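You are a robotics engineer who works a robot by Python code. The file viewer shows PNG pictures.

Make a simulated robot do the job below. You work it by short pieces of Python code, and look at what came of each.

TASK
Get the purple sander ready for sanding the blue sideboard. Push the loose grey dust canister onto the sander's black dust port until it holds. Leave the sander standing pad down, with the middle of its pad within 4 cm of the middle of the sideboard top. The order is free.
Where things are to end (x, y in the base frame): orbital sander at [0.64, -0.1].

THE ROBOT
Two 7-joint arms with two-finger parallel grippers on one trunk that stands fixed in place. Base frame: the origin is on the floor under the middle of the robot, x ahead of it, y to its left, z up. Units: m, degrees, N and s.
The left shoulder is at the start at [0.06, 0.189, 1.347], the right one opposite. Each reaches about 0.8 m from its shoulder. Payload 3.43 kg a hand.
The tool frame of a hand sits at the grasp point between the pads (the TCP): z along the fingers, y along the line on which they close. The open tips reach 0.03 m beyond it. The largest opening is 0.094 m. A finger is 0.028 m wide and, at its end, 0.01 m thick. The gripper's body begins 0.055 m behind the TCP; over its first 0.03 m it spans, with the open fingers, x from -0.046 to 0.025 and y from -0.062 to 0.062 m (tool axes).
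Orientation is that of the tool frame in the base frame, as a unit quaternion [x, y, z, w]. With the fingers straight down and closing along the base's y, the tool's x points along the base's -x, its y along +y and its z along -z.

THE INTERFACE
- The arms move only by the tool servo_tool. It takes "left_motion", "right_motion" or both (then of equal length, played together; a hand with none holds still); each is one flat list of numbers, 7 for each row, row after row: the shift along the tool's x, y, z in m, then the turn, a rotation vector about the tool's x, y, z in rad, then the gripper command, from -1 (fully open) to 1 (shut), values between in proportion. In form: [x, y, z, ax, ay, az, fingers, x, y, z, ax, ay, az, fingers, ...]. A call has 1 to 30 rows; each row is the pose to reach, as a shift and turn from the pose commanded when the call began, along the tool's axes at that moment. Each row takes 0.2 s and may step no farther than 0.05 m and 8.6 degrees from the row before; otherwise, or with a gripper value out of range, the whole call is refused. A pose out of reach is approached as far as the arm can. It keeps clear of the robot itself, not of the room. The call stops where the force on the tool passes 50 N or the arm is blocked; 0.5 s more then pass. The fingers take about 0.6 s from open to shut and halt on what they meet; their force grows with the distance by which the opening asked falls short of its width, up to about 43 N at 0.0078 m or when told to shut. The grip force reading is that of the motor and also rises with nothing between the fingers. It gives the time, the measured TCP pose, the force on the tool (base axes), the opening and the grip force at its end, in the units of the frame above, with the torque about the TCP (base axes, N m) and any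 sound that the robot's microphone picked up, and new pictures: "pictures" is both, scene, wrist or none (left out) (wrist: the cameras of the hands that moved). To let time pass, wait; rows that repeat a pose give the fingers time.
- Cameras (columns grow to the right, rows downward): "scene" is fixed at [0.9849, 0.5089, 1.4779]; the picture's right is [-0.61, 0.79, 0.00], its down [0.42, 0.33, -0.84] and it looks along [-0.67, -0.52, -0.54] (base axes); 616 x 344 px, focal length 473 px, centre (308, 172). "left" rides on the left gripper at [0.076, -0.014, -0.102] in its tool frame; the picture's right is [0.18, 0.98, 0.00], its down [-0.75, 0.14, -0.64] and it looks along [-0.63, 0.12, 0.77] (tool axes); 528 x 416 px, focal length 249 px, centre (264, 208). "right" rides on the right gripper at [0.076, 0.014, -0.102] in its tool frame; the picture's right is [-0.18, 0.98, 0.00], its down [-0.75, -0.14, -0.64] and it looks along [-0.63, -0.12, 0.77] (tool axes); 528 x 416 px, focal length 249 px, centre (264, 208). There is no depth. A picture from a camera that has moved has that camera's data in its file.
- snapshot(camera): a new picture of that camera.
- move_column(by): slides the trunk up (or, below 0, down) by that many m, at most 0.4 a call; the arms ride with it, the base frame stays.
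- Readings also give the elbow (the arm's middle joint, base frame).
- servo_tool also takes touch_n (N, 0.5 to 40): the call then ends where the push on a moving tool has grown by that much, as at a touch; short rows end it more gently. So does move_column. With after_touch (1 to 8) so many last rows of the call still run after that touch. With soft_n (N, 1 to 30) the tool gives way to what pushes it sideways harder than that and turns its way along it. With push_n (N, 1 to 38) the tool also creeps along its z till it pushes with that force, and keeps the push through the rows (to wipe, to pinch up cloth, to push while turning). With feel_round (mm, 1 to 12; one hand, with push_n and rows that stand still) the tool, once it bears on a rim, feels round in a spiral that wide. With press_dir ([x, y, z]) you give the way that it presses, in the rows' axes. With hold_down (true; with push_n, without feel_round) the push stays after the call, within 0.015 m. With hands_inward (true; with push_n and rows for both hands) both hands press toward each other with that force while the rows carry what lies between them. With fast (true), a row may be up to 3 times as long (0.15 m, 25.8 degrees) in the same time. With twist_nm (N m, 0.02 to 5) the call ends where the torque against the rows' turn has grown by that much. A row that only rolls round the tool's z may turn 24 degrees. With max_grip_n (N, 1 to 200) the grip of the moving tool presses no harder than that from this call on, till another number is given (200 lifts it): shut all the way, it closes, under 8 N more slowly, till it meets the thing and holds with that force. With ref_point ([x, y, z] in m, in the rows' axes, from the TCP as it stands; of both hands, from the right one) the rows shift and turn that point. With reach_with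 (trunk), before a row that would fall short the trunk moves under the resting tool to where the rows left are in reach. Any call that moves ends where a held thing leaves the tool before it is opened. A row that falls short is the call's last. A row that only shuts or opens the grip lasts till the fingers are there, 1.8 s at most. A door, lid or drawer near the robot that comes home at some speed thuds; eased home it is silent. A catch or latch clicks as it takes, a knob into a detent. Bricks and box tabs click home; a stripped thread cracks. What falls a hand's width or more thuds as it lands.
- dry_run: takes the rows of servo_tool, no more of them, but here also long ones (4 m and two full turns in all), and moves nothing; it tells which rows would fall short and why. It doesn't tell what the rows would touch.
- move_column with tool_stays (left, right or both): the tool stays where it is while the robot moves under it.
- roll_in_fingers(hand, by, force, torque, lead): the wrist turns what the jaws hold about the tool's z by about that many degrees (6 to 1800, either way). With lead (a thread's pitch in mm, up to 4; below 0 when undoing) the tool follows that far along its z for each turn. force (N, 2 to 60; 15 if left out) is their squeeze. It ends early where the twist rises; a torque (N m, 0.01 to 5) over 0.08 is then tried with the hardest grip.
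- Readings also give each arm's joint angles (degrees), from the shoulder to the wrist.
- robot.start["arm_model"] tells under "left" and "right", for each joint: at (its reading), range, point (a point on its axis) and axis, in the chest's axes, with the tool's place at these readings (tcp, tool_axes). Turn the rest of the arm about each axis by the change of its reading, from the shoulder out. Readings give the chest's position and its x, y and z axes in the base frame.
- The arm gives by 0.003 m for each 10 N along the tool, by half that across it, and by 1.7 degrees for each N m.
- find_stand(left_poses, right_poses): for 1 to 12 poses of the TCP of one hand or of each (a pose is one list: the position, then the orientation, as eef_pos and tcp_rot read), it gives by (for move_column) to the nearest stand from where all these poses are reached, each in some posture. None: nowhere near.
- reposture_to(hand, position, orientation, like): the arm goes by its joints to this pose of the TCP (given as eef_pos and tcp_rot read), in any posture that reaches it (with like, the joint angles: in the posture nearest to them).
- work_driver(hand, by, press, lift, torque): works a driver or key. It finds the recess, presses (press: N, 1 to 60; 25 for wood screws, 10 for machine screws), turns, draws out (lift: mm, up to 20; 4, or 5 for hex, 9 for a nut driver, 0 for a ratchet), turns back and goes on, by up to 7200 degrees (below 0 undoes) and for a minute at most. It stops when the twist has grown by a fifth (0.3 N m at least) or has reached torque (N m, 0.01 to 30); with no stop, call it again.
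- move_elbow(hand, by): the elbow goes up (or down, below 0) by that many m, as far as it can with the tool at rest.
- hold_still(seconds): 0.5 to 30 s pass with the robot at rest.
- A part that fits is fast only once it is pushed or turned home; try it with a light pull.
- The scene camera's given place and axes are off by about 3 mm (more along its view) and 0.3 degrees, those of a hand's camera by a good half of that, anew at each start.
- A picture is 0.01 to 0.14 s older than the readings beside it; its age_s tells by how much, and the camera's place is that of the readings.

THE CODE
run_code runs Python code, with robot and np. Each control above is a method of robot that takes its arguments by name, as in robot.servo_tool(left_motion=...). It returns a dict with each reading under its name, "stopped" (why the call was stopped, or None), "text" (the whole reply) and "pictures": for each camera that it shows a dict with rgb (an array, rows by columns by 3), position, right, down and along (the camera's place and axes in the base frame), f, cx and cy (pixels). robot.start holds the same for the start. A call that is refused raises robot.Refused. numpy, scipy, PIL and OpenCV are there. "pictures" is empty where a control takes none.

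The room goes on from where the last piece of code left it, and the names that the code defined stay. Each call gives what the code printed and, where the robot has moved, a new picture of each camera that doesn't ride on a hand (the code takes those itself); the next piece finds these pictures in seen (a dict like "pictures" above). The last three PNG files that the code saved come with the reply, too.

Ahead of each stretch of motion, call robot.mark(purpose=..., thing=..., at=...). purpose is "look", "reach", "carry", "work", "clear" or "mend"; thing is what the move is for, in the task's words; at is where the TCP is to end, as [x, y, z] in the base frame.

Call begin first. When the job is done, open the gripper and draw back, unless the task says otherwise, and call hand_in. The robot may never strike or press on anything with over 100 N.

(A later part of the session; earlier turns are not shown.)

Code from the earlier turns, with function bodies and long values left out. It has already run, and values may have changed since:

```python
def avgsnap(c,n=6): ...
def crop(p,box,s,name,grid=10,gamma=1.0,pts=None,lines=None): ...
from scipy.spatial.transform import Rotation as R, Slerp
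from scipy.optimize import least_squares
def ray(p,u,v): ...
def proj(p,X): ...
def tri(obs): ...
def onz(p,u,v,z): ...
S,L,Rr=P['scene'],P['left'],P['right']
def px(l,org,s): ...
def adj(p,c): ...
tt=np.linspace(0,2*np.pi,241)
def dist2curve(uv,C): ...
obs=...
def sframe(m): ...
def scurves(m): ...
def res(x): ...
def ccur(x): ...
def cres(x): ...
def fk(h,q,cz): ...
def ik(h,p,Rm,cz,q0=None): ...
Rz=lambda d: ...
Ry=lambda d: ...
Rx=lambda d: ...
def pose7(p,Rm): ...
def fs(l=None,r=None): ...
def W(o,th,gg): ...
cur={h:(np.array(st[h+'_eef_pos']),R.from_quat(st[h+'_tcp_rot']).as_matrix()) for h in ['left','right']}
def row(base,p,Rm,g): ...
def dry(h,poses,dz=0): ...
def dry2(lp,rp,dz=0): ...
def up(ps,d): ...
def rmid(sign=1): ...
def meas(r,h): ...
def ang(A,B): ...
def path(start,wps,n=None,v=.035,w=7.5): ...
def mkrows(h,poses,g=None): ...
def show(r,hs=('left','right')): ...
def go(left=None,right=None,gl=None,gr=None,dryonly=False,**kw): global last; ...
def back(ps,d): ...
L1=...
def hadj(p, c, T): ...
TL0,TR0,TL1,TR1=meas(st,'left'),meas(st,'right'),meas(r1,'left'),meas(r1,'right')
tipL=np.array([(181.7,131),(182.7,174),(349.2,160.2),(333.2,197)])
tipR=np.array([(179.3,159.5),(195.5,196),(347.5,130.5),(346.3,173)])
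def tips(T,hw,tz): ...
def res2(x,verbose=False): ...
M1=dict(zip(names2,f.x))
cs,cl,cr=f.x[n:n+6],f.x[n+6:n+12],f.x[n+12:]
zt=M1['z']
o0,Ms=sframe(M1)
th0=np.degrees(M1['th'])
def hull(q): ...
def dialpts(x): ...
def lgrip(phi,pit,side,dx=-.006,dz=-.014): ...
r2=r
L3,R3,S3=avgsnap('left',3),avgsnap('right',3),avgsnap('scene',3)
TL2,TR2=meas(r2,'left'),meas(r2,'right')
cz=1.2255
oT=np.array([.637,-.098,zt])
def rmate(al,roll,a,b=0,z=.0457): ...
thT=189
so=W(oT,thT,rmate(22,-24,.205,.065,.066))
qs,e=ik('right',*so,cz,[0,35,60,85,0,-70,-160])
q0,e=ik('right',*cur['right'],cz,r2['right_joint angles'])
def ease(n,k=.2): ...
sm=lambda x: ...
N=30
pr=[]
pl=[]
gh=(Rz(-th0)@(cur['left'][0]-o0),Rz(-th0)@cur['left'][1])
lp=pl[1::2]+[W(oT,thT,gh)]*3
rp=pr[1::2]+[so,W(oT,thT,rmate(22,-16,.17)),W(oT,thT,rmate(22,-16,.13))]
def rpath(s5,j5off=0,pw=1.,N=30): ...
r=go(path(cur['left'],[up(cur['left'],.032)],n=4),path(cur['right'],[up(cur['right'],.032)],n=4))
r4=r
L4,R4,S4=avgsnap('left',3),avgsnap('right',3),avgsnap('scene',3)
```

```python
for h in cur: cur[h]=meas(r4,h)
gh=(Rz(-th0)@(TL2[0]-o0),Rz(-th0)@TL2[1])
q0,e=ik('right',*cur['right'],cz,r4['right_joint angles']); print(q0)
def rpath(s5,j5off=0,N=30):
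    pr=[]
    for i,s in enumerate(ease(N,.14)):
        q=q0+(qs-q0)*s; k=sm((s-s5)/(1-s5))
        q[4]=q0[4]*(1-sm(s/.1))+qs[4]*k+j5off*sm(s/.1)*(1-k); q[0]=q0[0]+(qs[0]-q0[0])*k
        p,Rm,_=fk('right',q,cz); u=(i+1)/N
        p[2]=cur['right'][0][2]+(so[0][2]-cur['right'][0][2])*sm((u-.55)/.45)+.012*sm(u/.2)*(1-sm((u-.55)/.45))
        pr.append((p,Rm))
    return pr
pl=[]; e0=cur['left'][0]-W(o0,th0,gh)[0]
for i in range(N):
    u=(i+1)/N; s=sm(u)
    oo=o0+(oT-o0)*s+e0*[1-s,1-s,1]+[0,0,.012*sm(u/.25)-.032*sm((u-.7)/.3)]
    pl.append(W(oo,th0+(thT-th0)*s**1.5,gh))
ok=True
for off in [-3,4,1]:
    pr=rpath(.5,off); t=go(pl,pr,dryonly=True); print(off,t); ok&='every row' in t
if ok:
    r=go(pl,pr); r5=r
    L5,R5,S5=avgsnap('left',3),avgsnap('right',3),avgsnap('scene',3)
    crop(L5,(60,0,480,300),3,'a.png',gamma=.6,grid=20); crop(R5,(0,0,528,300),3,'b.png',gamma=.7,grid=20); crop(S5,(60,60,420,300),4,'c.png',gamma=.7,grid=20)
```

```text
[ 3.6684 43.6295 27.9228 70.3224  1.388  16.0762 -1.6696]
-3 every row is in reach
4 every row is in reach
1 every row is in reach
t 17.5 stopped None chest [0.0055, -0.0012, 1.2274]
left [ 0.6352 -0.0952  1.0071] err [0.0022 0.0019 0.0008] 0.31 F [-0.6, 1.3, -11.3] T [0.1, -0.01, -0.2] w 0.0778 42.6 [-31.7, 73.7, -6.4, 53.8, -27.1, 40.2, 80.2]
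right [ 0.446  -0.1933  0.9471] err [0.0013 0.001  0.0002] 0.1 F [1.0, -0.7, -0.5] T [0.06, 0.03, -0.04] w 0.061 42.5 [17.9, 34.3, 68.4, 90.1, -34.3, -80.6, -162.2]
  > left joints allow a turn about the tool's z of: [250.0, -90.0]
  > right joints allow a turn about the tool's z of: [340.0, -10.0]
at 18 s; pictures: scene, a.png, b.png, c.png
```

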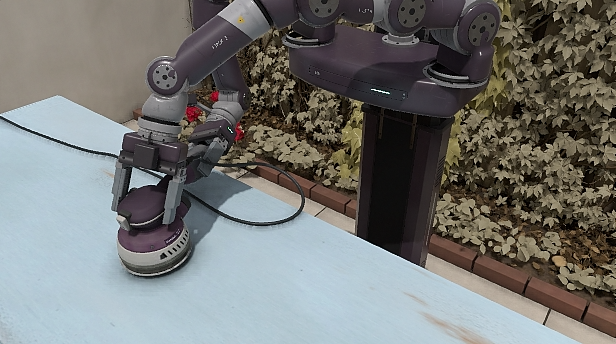

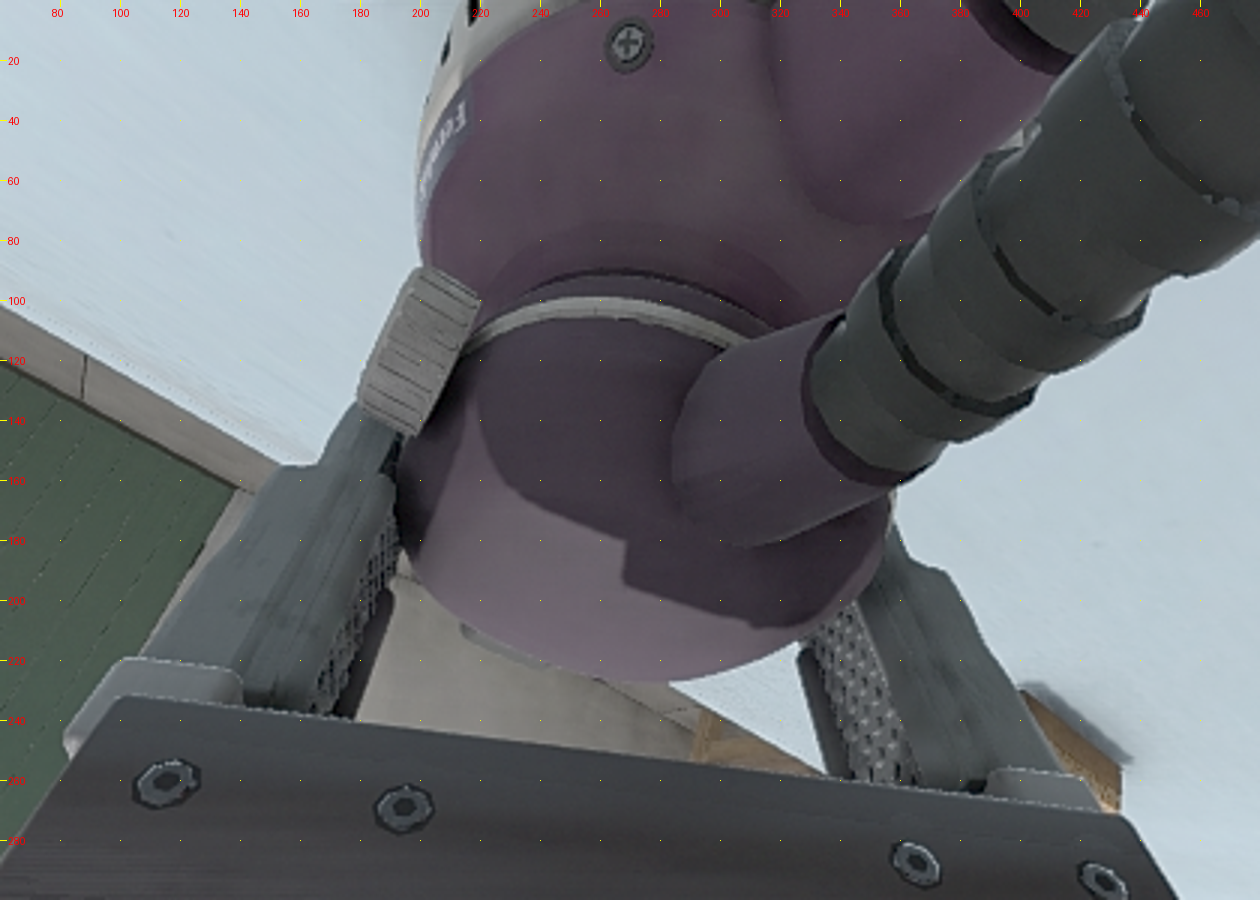

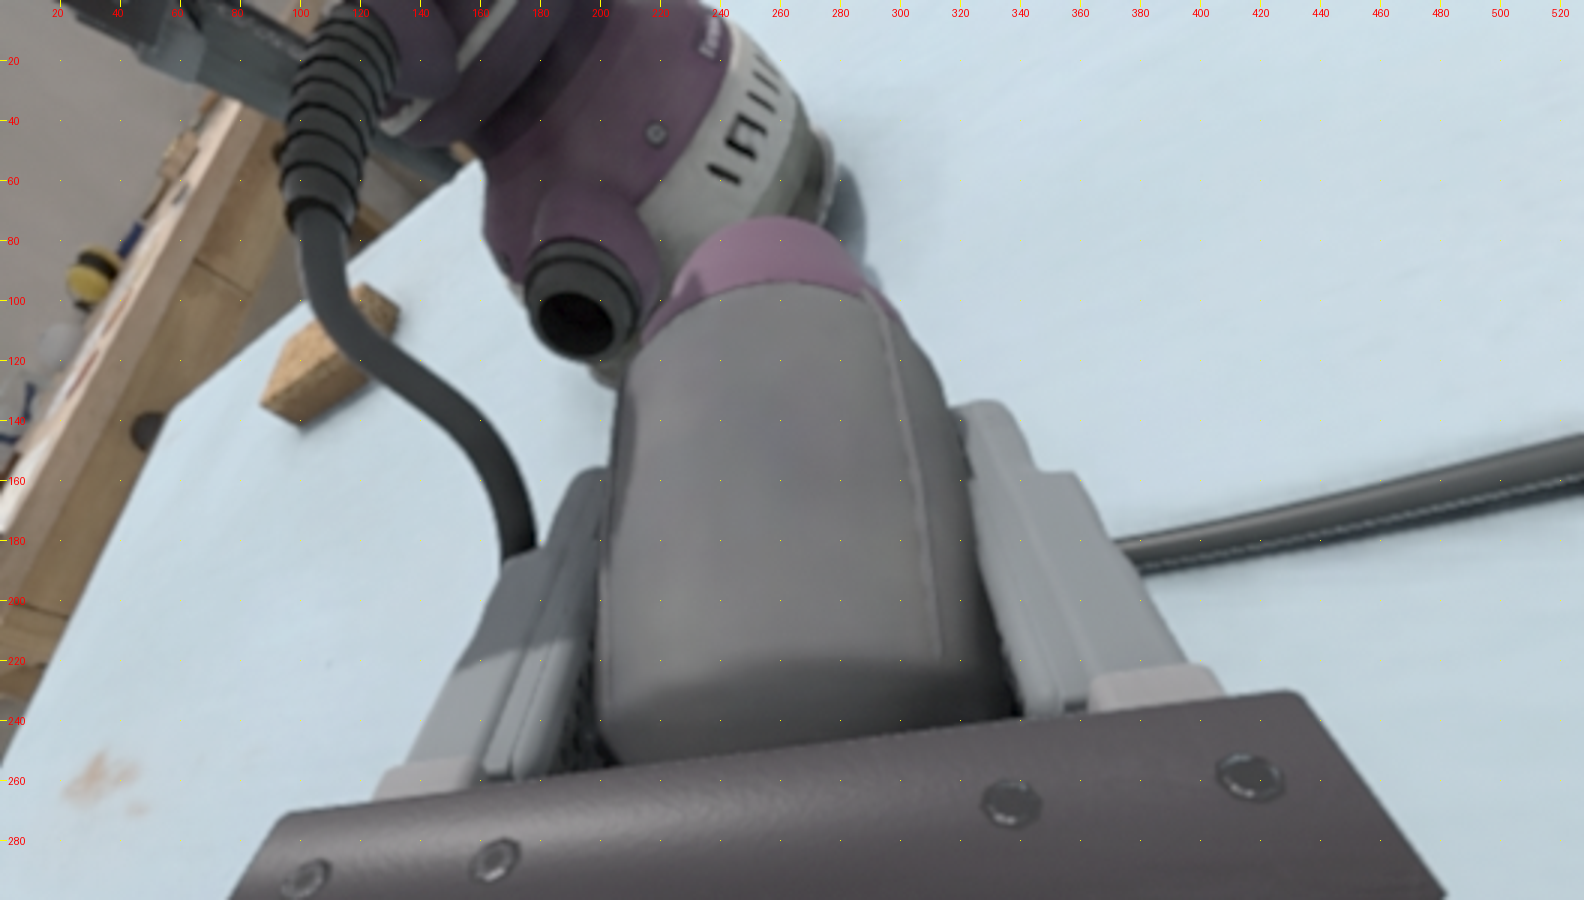

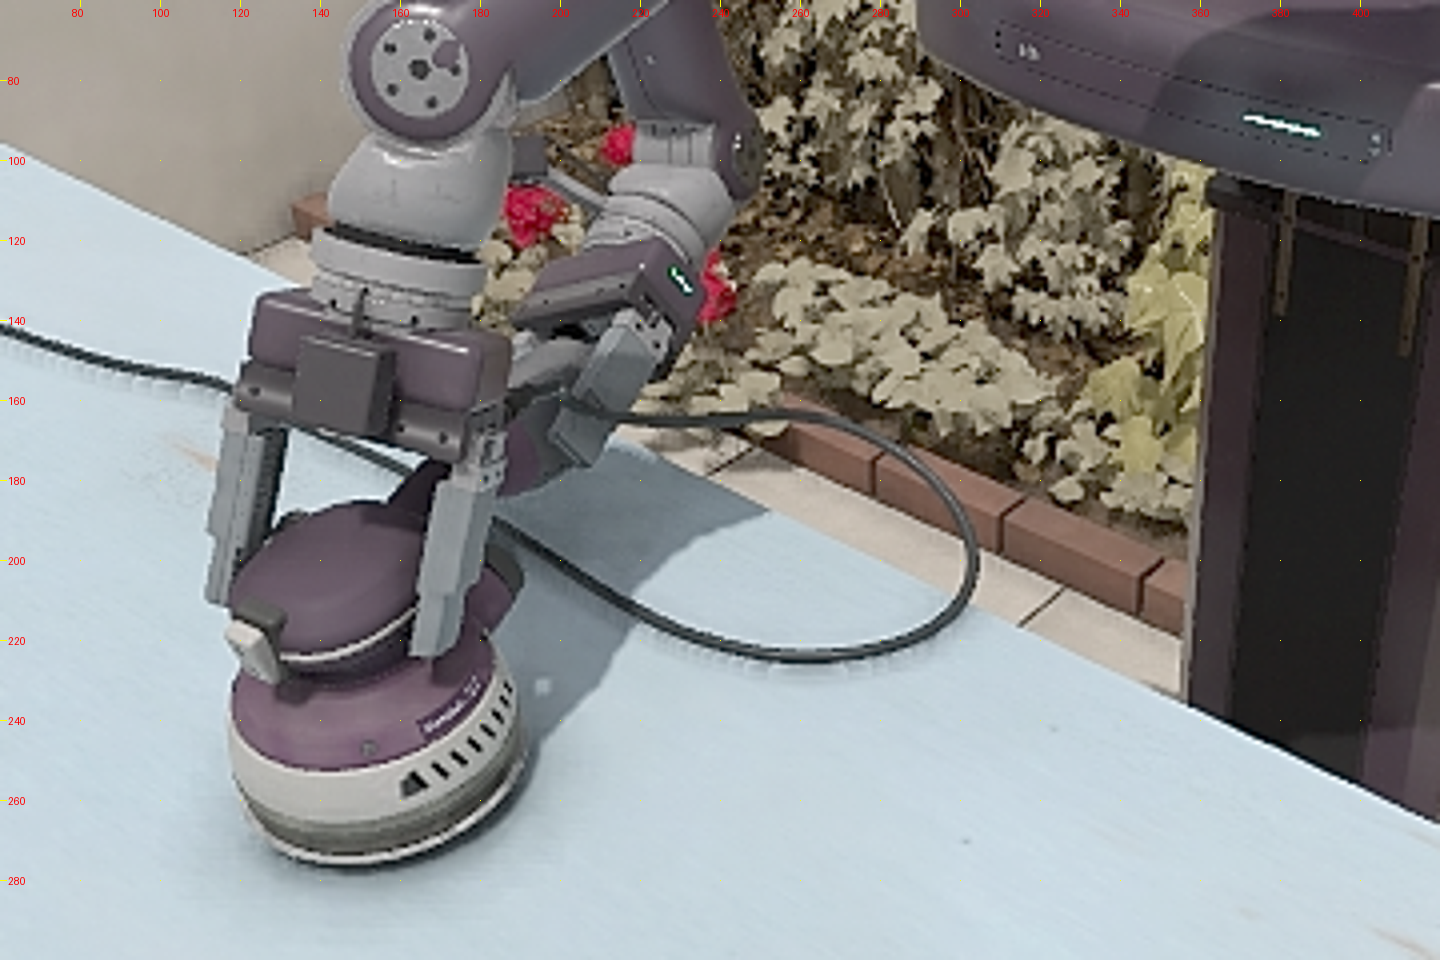

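```python
crop(R5,(150,0,300,135),8,'a.png',gamma=.5); crop(S5,(105,175,205,285),10,'b.png',gamma=.7); crop(R4,(195,60,325,150),9,'c.png',gamma=.7)
```

```text
at 18 s; pictures: a.png, b.png, c.png
```

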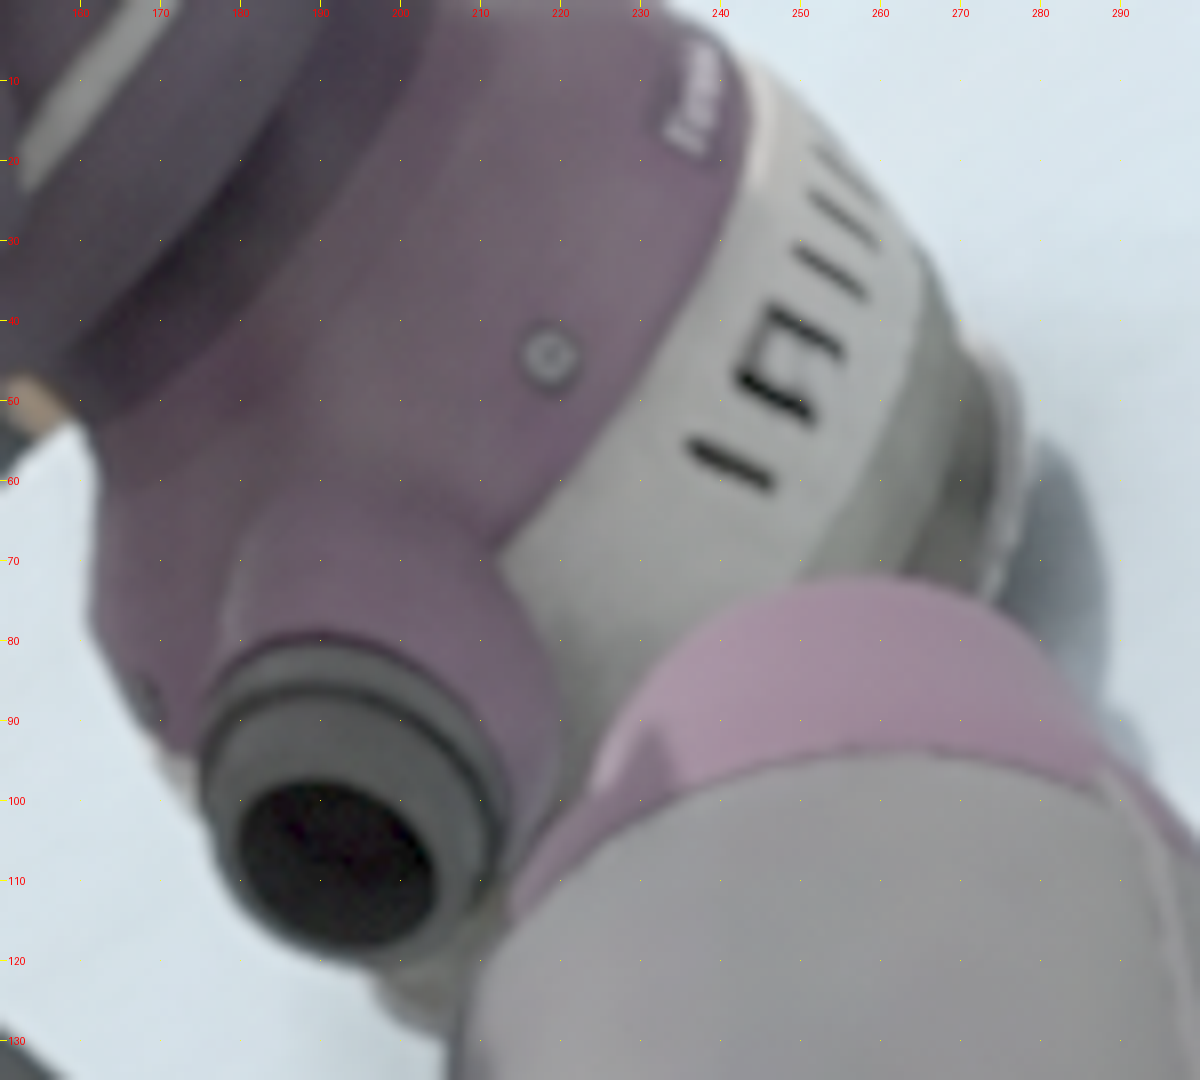

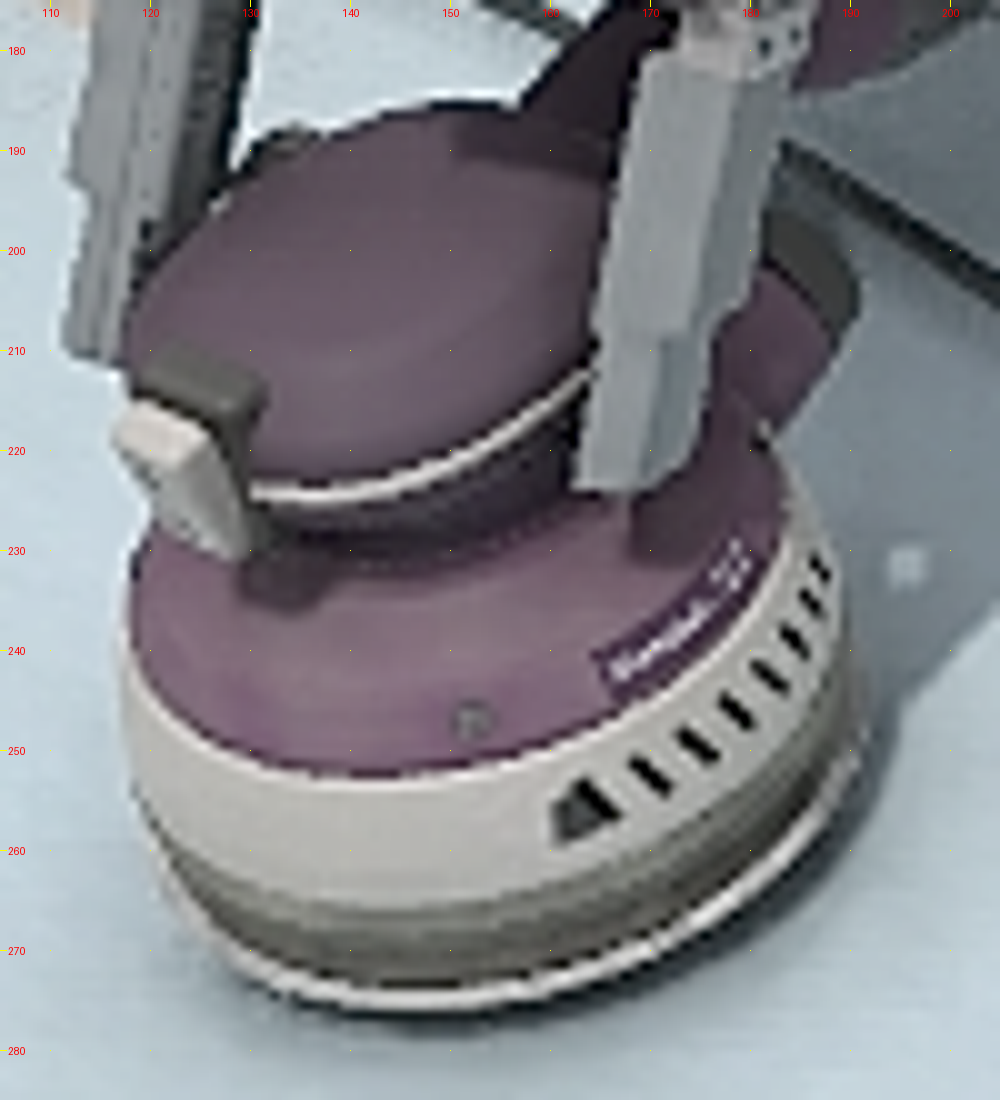

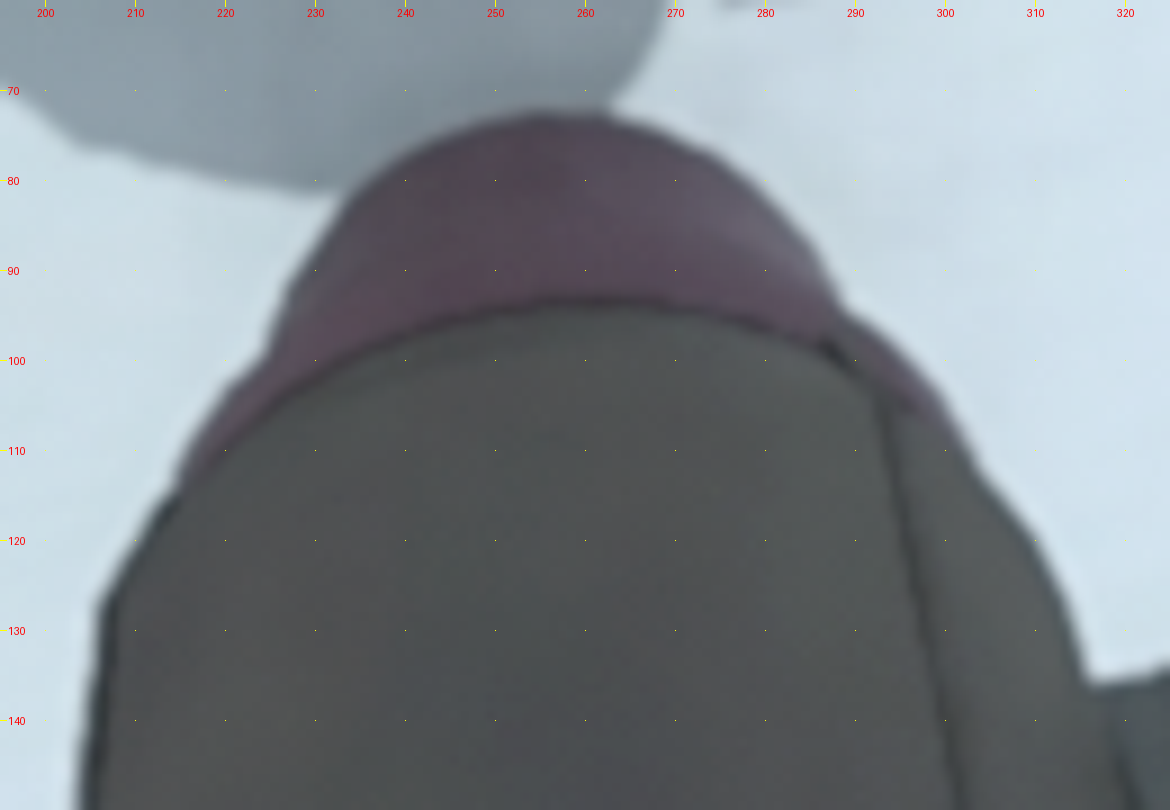

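```python
def O(d,org,s): return {k:px(v,org,s) for k,v in d.items()}
TL5,TR5=meas(r5,'left'),meas(r5,'right')
V=[('s',S,None,0,obs['S']),('l',L,TL0,0,obs['L']),('r',Rr,TR0,0,obs['R']),('l',L1,TL1,0,dict(obs['L1'],**O(dict(cr=[(722,290),(700,320),(697,360),(720,415),(765,455),(810,468)]),(180,0),6))),
 ('l',L3,TL2,1,O(dict(srp=[(629,57)],st=[(485,333),(540,305),(600,296),(670,305),(735,330)],pg=[(427,235),(480,95),(540,48),(600,23),(680,9),(760,13)],p1=[(950,5),(975,45),(1005,68),(1030,79)],cr=[(835,298),(812,325),(806,355),(817,402),(850,440),(895,459)]),(60,0),3)),
 ('s',S3,None,1,O(dict(sfm=[(895,617)],srm=[(1043,596)]),(60,100),3)),
 ('l',L5,TL5,2,O(dict(srp=[(629,45)],st=[(480,338),(540,313),(600,307),(670,318),(722,341)],pg=[(422,230),(472,85),(530,38),(600,6)],p1=[(968,5),(990,42),(1020,64),(1055,76)],cr=[(835,322),(810,350),(803,385),(815,430),(850,468),(895,486)]),(60,0),3)),
 ('r',R5,TR5,2,O(dict(srp=[(550,357)],pg=[(752,110),(745,180),(710,270),(650,375),(580,465),(505,545)],p1=[(205,700),(250,648),(320,628),(390,645),(450,690),(495,755)],bore=[(237,850),(260,800),(315,779),(375,793),(420,835),(437,885),(415,933),(360,950),(300,937),(255,900)],st=[(40,155),(100,80),(160,10)]),(150,0),8)),
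 ('s',S5,None,2,O(dict(sfm=[(472,720)],pg=[(130,650),(170,712),(240,758),(330,778),(430,776),(530,755),(630,716),(710,660),(770,585),(785,520)],st=[(260,494),(330,497),(400,485),(470,455),(540,410),(585,378)],pad=[(180,875),(240,940),(320,977),(400,990),(490,986),(580,965),(670,925),(750,870),(820,795)]),(105,175),10))]
shape0=dict(Rp=.06,R2=.0547,R2b=.0547,x2=0,h2=.046,xa=.0017,A=.0488,B=.0405,h3=.1004,sx=.0398,sy=.034,sxf=.0358,syf=.039,hs=.0546,hp=.0457,d1=.0734,r1=.018,d2=.088,r2=.014,ri=.011,ac=.066,zc=.118,rc=.009,tc=.2,zt=.881,qx=.4218,qy=.1195,hw=.0134,tz=.029)
def local(m):
    c,s=np.cos(tt),np.sin(tt); one=np.ones_like(tt)
    C=dict(pad=np.c_[m['Rp']*c,m['Rp']*s,.002*one],pg=np.c_[m['x2']+m['R2']*c,m['R2b']*s,m['h2']*one],st=np.c_[m['xa']+m['A']*c,m['B']*s,m['h3']*one],
      p1=np.c_[m['d1']*one,m['r1']*c,m['hp']+m['r1']*s],p2=np.c_[m['d2']*one,m['r2']*c,m['hp']+m['r2']*s],bore=np.c_[m['d2']*one,m['ri']*c,m['hp']+m['ri']*s],
      cr=np.c_[m['ac']-m['rc']*s*np.sin(m['tc']),m['rc']*c,m['zc']+m['rc']*s*np.cos(m['tc'])],
      sfm=[[-m['sxf'],-m['syf'],m['hs']]],srm=[[m['sx'],-m['sy'],m['hs']]],sfp=[[-m['sxf'],m['syf'],m['hs']]],srp=[[m['sx'],m['sy'],m['hs']]])
    return {k:np.array(v) for k,v in C.items()}
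def spose(s): return s[:3],R.from_euler('ZYX',s[3:6]).as_matrix()
def bundle(V,states,planar,shape0,c0):
    sn=list(shape0); ns=len(sn)
    def rs(x,verbose=False):
        m=dict(zip(sn,x)); c=dict(s=x[ns:ns+6],l=x[ns+6:ns+12],r=x[ns+12:ns+18]); ss=x[ns+18:].reshape(-1,6); C=local(m); r={}; cams=[]
        for i,(k,p,T,si,ob) in enumerate(V):
            cam=adj(p,c[k]) if T is None else hadj(p,c[k],T); o,M=spose(ss[si]); cams.append(cam)
            for nm,uv in ob.items():
                q=proj(cam,C[nm]@M.T+o); r[f'{i}{k}{nm}']=((q-uv).ravel() if len(q)==1 else dist2curve(uv,q))/.6
        for i,uv in enumerate([(323.2,242.1),(140,72.9),(368.2,101.2)]): r[f'q{i}']=(proj(cams[i],[m['qx'],m['qy'],m['zt']])[0]-uv)/.5
        r['tl']=(proj(cams[1],tips(TL0,m['hw'],m['tz']))-tipL).ravel()/.6; r['tr']=(proj(cams[2],tips(TR0,m['hw'],m['tz']))-tipR).ravel()/.6
        r['pri']=np.r_[c['s']/np.r_[[.003]*3,[.006]*3],c['l']/np.r_[[.0017]*3,[.003]*3],c['r']/np.r_[[.0017]*3,[.003]*3],(m['tz']-.03)/.001]
        r['pl']=np.concatenate([[(ss[i][2]-m['zt'])/.0004,ss[i][4]/.004,ss[i][5]/.004] for i in planar])
        if verbose: return r
        return np.concatenate(list(r.values()))
    f=least_squares(rs,np.r_[list(shape0.values()),c0,np.ravel(states)],x_scale=.01,loss='soft_l1',max_nfev=25)
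    print({k:round(float(np.sqrt(np.mean(v**2))),1) for k,v in rs(f.x,True).items()})
    return dict(zip(sn,f.x)),f.x[ns:ns+18],f.x[ns+18:].reshape(-1,6)
states=[np.r_[o0,M1['th'],0,0],np.r_[o0,M1['th'],0,0],np.r_[oT+[0,0,.012],np.radians(thT),0,0]]
shp,cc,states=bundle(V,states,[0,1],shape0,np.r_[cs,cl,cr])
print({k:round(float(v),4) for k,v in shp.items()}); print(cc.reshape(3,6))
for s in states: print(s[:3],np.degrees(s[3:]))
```

```text
{'0spad': 0.4, '0spg': 1.0, '0sst': 0.7, '0ssfm': 0.9, '0ssrm': 1.0, '0sp1': 2.0, '0sp2': 0.6, '1lpad': 0.6, '1lpg': 0.9, '1lst': 1.0, '1lsrp': 0.5, '1lp1': 0.8, '1lp2': 0.4, '2rpad': 0.7, '2rpg': 0.7, '2rst': 1.5, '2rsrp': 0.9, '2rsfp': 0.5, '3lsrp': 1.4, '3lsrm': 0.9, '3lst': 2.3, '3lpg': 1.8, '3lcr': 1.3, '4lsrp': 0.5, '4lst': 2.7, '4lpg': 2.6, '4lp1': 1.9, '4lcr': 0.6, '5ssfm': 0.6, '5ssrm': 0.3, '6lsrp': 1.6, '6lst': 2.6, '6lpg': 2.0, '6lp1': 2.8, '6lcr': 1.2, '7rsrp': 0.9, '7rpg': 0.7, '7rp1': 0.7, '7rbore': 0.5, '7rst': 0.9, '8ssfm': 0.2, '8spg': 0.7, '8sst': 1.0, '8spad': 0.4, 'q0': 0.3, 'q1': 0.5, 'q2': 0.9, 'tl': 1.8, 'tr': 0.9, 'pri': 1.0, 'pl': 0.6}
{'Rp': 0.0604, 'R2': 0.056, 'R2b': 0.0548, 'x2': 0.0001, 'h2': 0.0469, 'xa': 0.0021, 'A': 0.0478, 'B': 0.0396, 'h3': 0.0988, 'sx': 0.0408, 'sy': 0.0345, 'sxf': 0.0354, 'syf': 0.0396, 'hs': 0.0551, 'hp': 0.0467, 'd1': 0.0735, 'r1': 0.0163, 'd2': 0.0892, 'r2': 0.0137, 'ri': 0.0106, 'ac': 0.0629, 'zc': 0.1114, 'rc': 0.009, 'tc': 0.1428, 'zt': 0.8784, 'qx': 0.4211, 'qy': 0.1192, 'hw': 0.0135, 'tz': 0.0272}
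[[-0.0012 -0.0008 -0.0043  0.0047 -0.0001 -0.0068]
 [-0.0015  0.0009  0.0014  0.0023 -0.0008  0.0011]
 [-0.0018 -0.0009  0.0026 -0.0007  0.0032  0.0027]]
[0.5042 0.2779 0.8784] [134.4496   0.1952  -0.2044]
[0.5031 0.2759 0.8782] [133.4782  -0.027   -0.1494]
[ 0.6356 -0.0976  0.8935] [187.3748  -2.4153   0.22  ]
at 18 s; pictures: none, as the robot has not moved
```

```python
for h in cur: cur[h]=meas(r5,h)
o5,M5=spose(states[2]); zt=shp['zt']
gh=(M5.T@(TL5[0]-o5),M5.T@TL5[1]); thT=188.; oT=np.array([.6375,-.0985,zt])
tg=W(oT,thT,gh)
robot.mark(purpose='carry',thing='purple sander',at=[float(v) for v in tg[0]])
pl=path(cur['left'],[up(tg,.004)],n=3)+[up(tg,.004-.0013*k) for k in range(1,9)]
print(go(pl,dryonly=True))
r=go(pl,touch_n=10); r6=r
L6,R6,S6=avgsnap('left',3),avgsnap('right',4),avgsnap('scene',3)
crop(R6,(150,0,300,135),8,'a.png',gamma=.5); crop(S6,(105,175,205,285),10,'b.png',gamma=.7); crop(L6,(60,0,480,300),3,'c.png',gamma=.6,grid=20)
```

```text
every row is in reach
t 19.2 stopped stopped in row 6 (left hand): the force on the tool changed by as much as was asked; the commanded pose now lies on the row's line, as far along as the tool got chest [0.0051, -0.0014, 1.2274]
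left [ 0.631  -0.0976  0.9999] err [0. 0. 0.] 0.0 F [1.1, 1.4, -5.8] T [0.13, -0.02, -0.24] w 0.0777 42.5 [-32.8, 72.6, -4.7, 56.1, -33.3, 37.2, 87.6]
right [ 0.4456 -0.1957  0.9465] err [-0.0004 -0.0024 -0.0006] 0.15 F [-1.8, -0.9, -1.6] T [-0.01, -0.01, -0.01] w 0.061 42.3 [18.2, 34.5, 68.5, 90.0, -34.7, -80.6, -162.4]
  > left joints allow a turn about the tool's z of: [260.0, -80.0]
  > stopped in row 6 (left hand): the force on the tool changed by as much as was asked; the commanded pose now lies on the row's line, as far along as the tool got
at 19 s; pictures: scene, a.png, b.png, c.png
```

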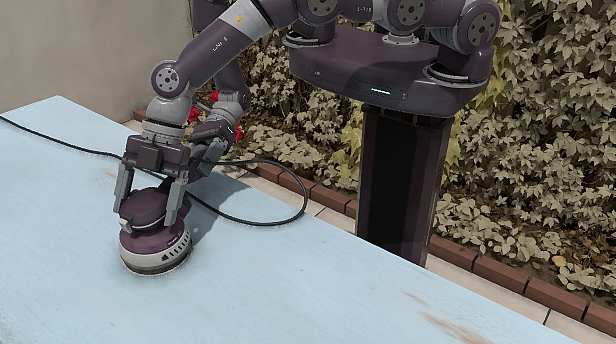

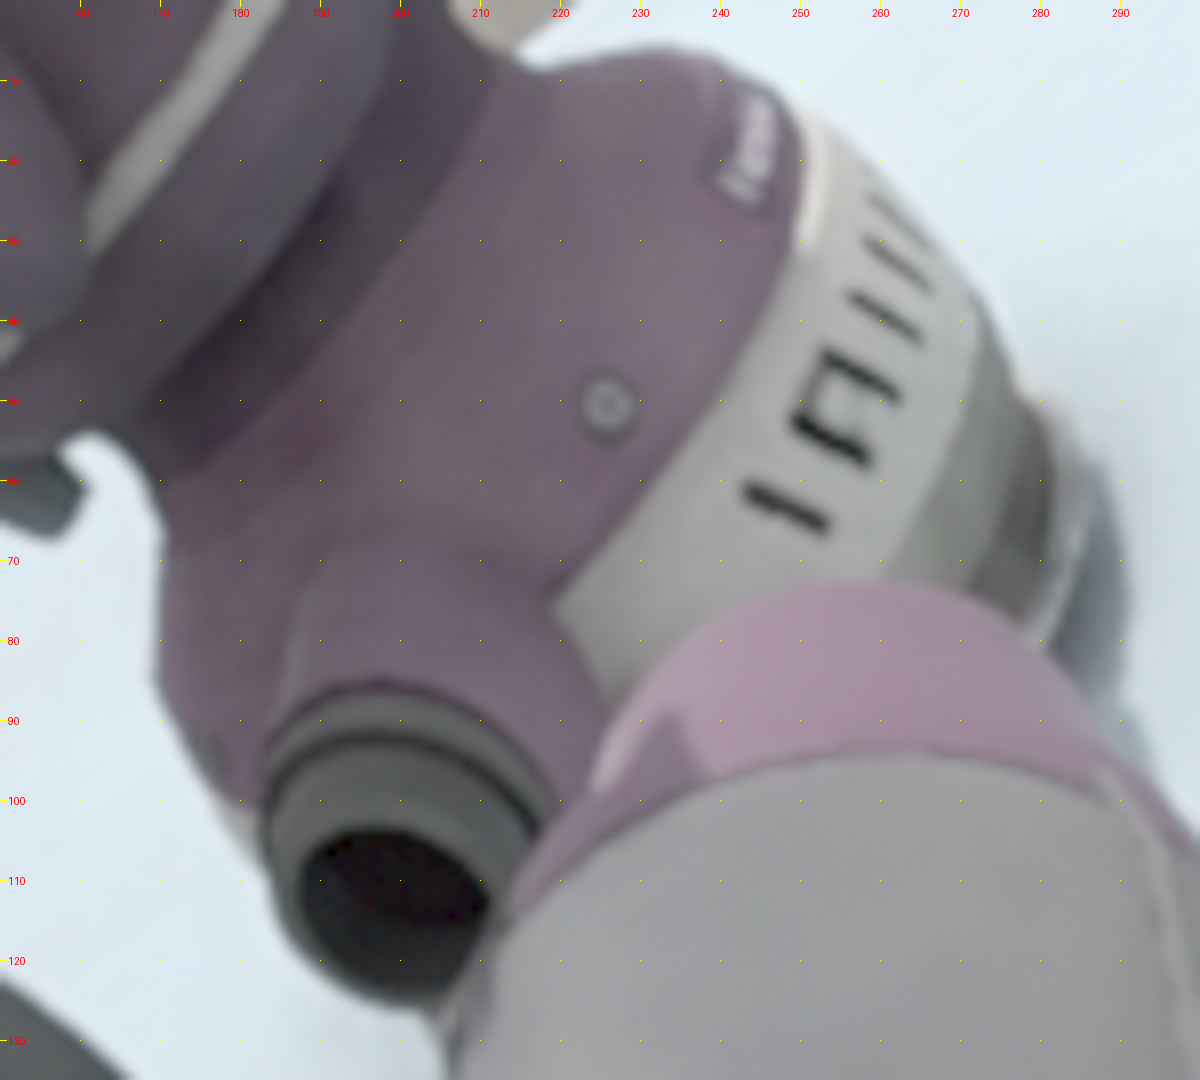

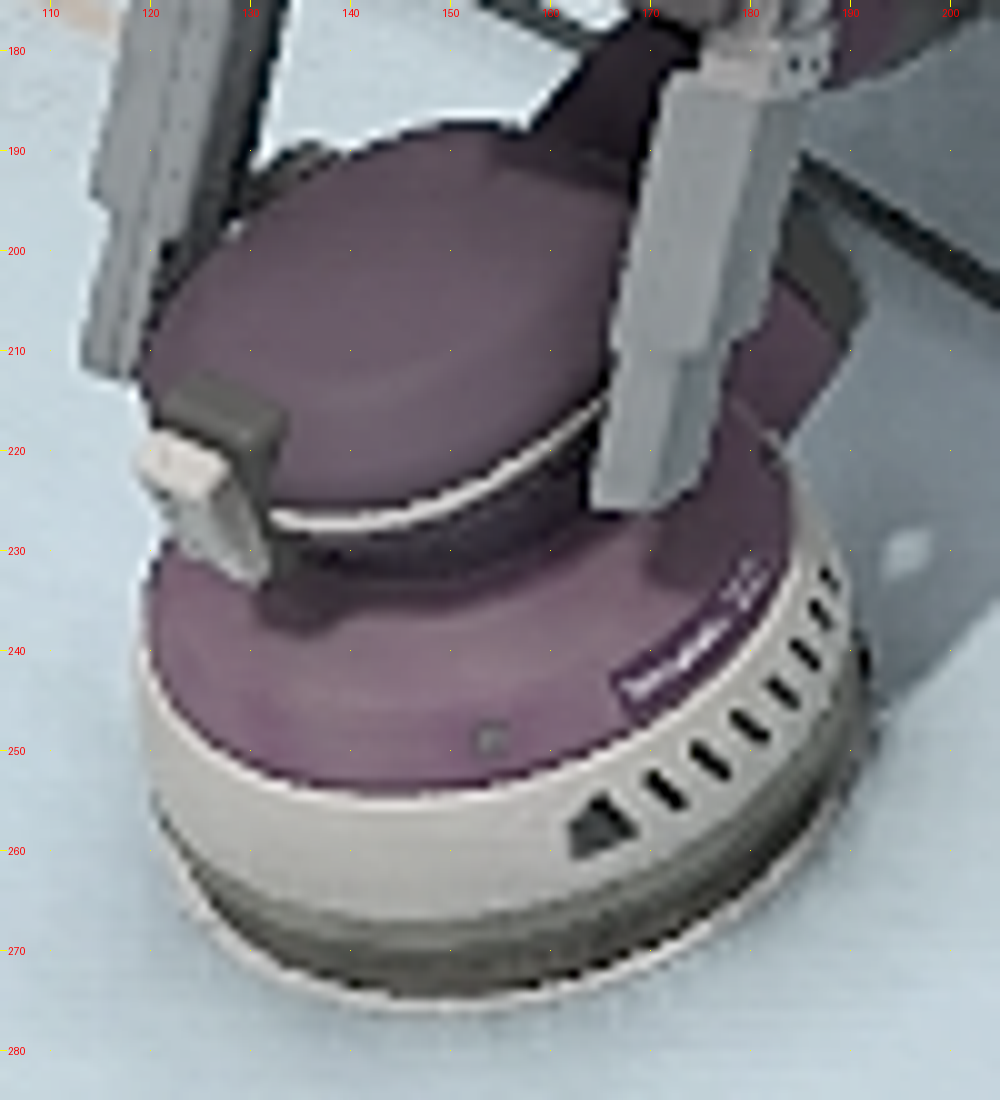

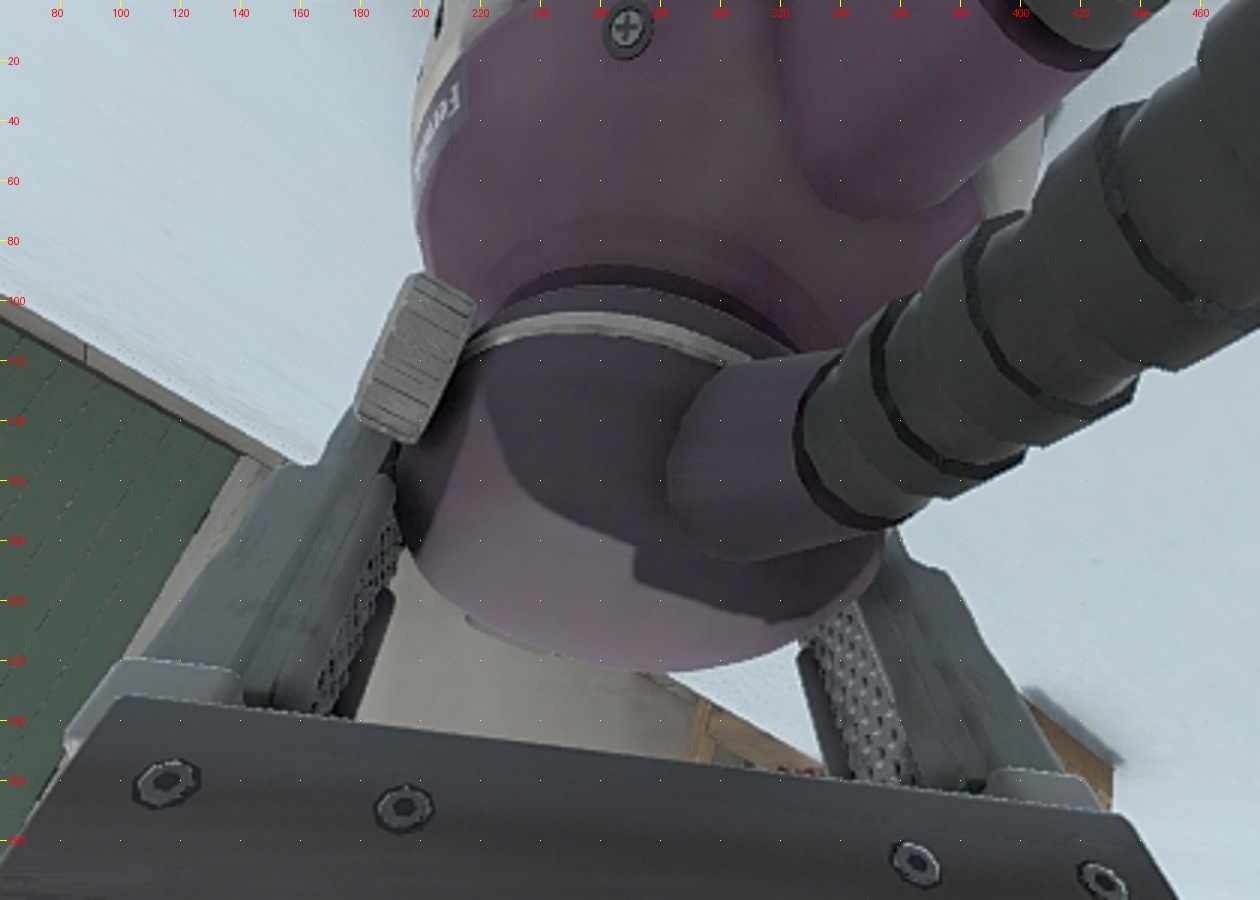

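```python
TL6,TR6=meas(r6,'left'),meas(r6,'right')
V6=[('l',L6,TL6,0,O(dict(srp=[(627,30)],st=[(472,350),(540,326),(600,321),(670,333),(740,360)],pg=[(418,215),(434,150),(468,70),(530,18)],p1=[(983,5),(1010,43),(1045,63),(1085,70),(1118,55)],cr=[(835,355),(803,390),(794,430),(805,478),(840,515),(880,529)]),(60,0),3)),
 ('r',R6,TR6,0,O(dict(srp=[(607,406)],pg=[(803,150),(797,240),(762,330),(705,425),(635,515),(565,587)],p1=[(268,745),(312,698),(380,678),(450,693),(510,735),(552,790)],bore=[(297,895),(320,850),(375,828),(435,840),(478,875),(420,997),(360,985),(315,945)],st=[(105,210),(175,115),(245,20)]),(150,0),8)),
 ('s',S6,None,0,O(dict(sfm=[(491,740)],pg=[(146,670),(185,728),(250,772),(340,794),(440,793),(540,771),(640,730),(720,672),(778,595),(795,520)],st=[(280,519),(340,525),(410,514),(480,484),(550,440),(598,408)],pad=[(195,885),(250,942),(330,983),(410,997),(490,992),(580,970),(670,930),(750,877),(825,795)]),(105,175),10))]
def cam_of(k,p,T): 
    c=cc.reshape(3,6)['slr'.index(k)]; return adj(p,c) if T is None else hadj(p,c,T)
def fitpose(Vs,s0):
    C=local(shp)
    def rs(s):
        o,M=spose(s); r=[]
        for k,p,T,si,ob in Vs:
            cam=cam_of(k,p,T)
            for nm,uv in ob.items():
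                q=proj(cam,C[nm]@M.T+o); r+=list(((q-uv).ravel() if len(q)==1 else dist2curve(uv,q))/.6)
        return np.array(r)
    f=least_squares(rs,s0,x_scale=.01,loss='soft_l1'); print(f.x[:3],np.degrees(f.x[3:]),np.sqrt(np.mean(f.fun**2)).round(2)); return f.x
s6=fitpose(V6,states[2]); fitpose(V6[:1],s6); fitpose(V6[1:2],s6)
print(tg[0],ang(tg[1],TL6[1]),ang(TL5[1],TL6[1]))
for i in range(4):
    q=robot.snapshot(camera='scene'); print({k:v for k,v in q.items() if 'ft_' in k or 'eef' in k})
crop(R6,(0,0,528,300),3,'a.png',gamma=.7,grid=20); crop(S6,(100,80,330,290),5,'b.png',gamma=.6,grid=20); crop(L6,(300,0,528,200),5,'c.png',gamma=.6,grid=20)
```

```text
[ 0.63   -0.1038  0.8856] [188.0058  -3.7993   2.1261] 1.96
[ 0.629  -0.102   0.8867] [188.4322  -3.829    1.264 ] 2.78
[ 0.6282 -0.103   0.887 ] [189.0504  -3.3094   0.5091] 0.53
[ 0.6324 -0.0972  0.9919] 0.19482967044055446 2.568419151924055
{}
{}
{}
{}
at 19 s; pictures: a.png, b.png, c.png
```

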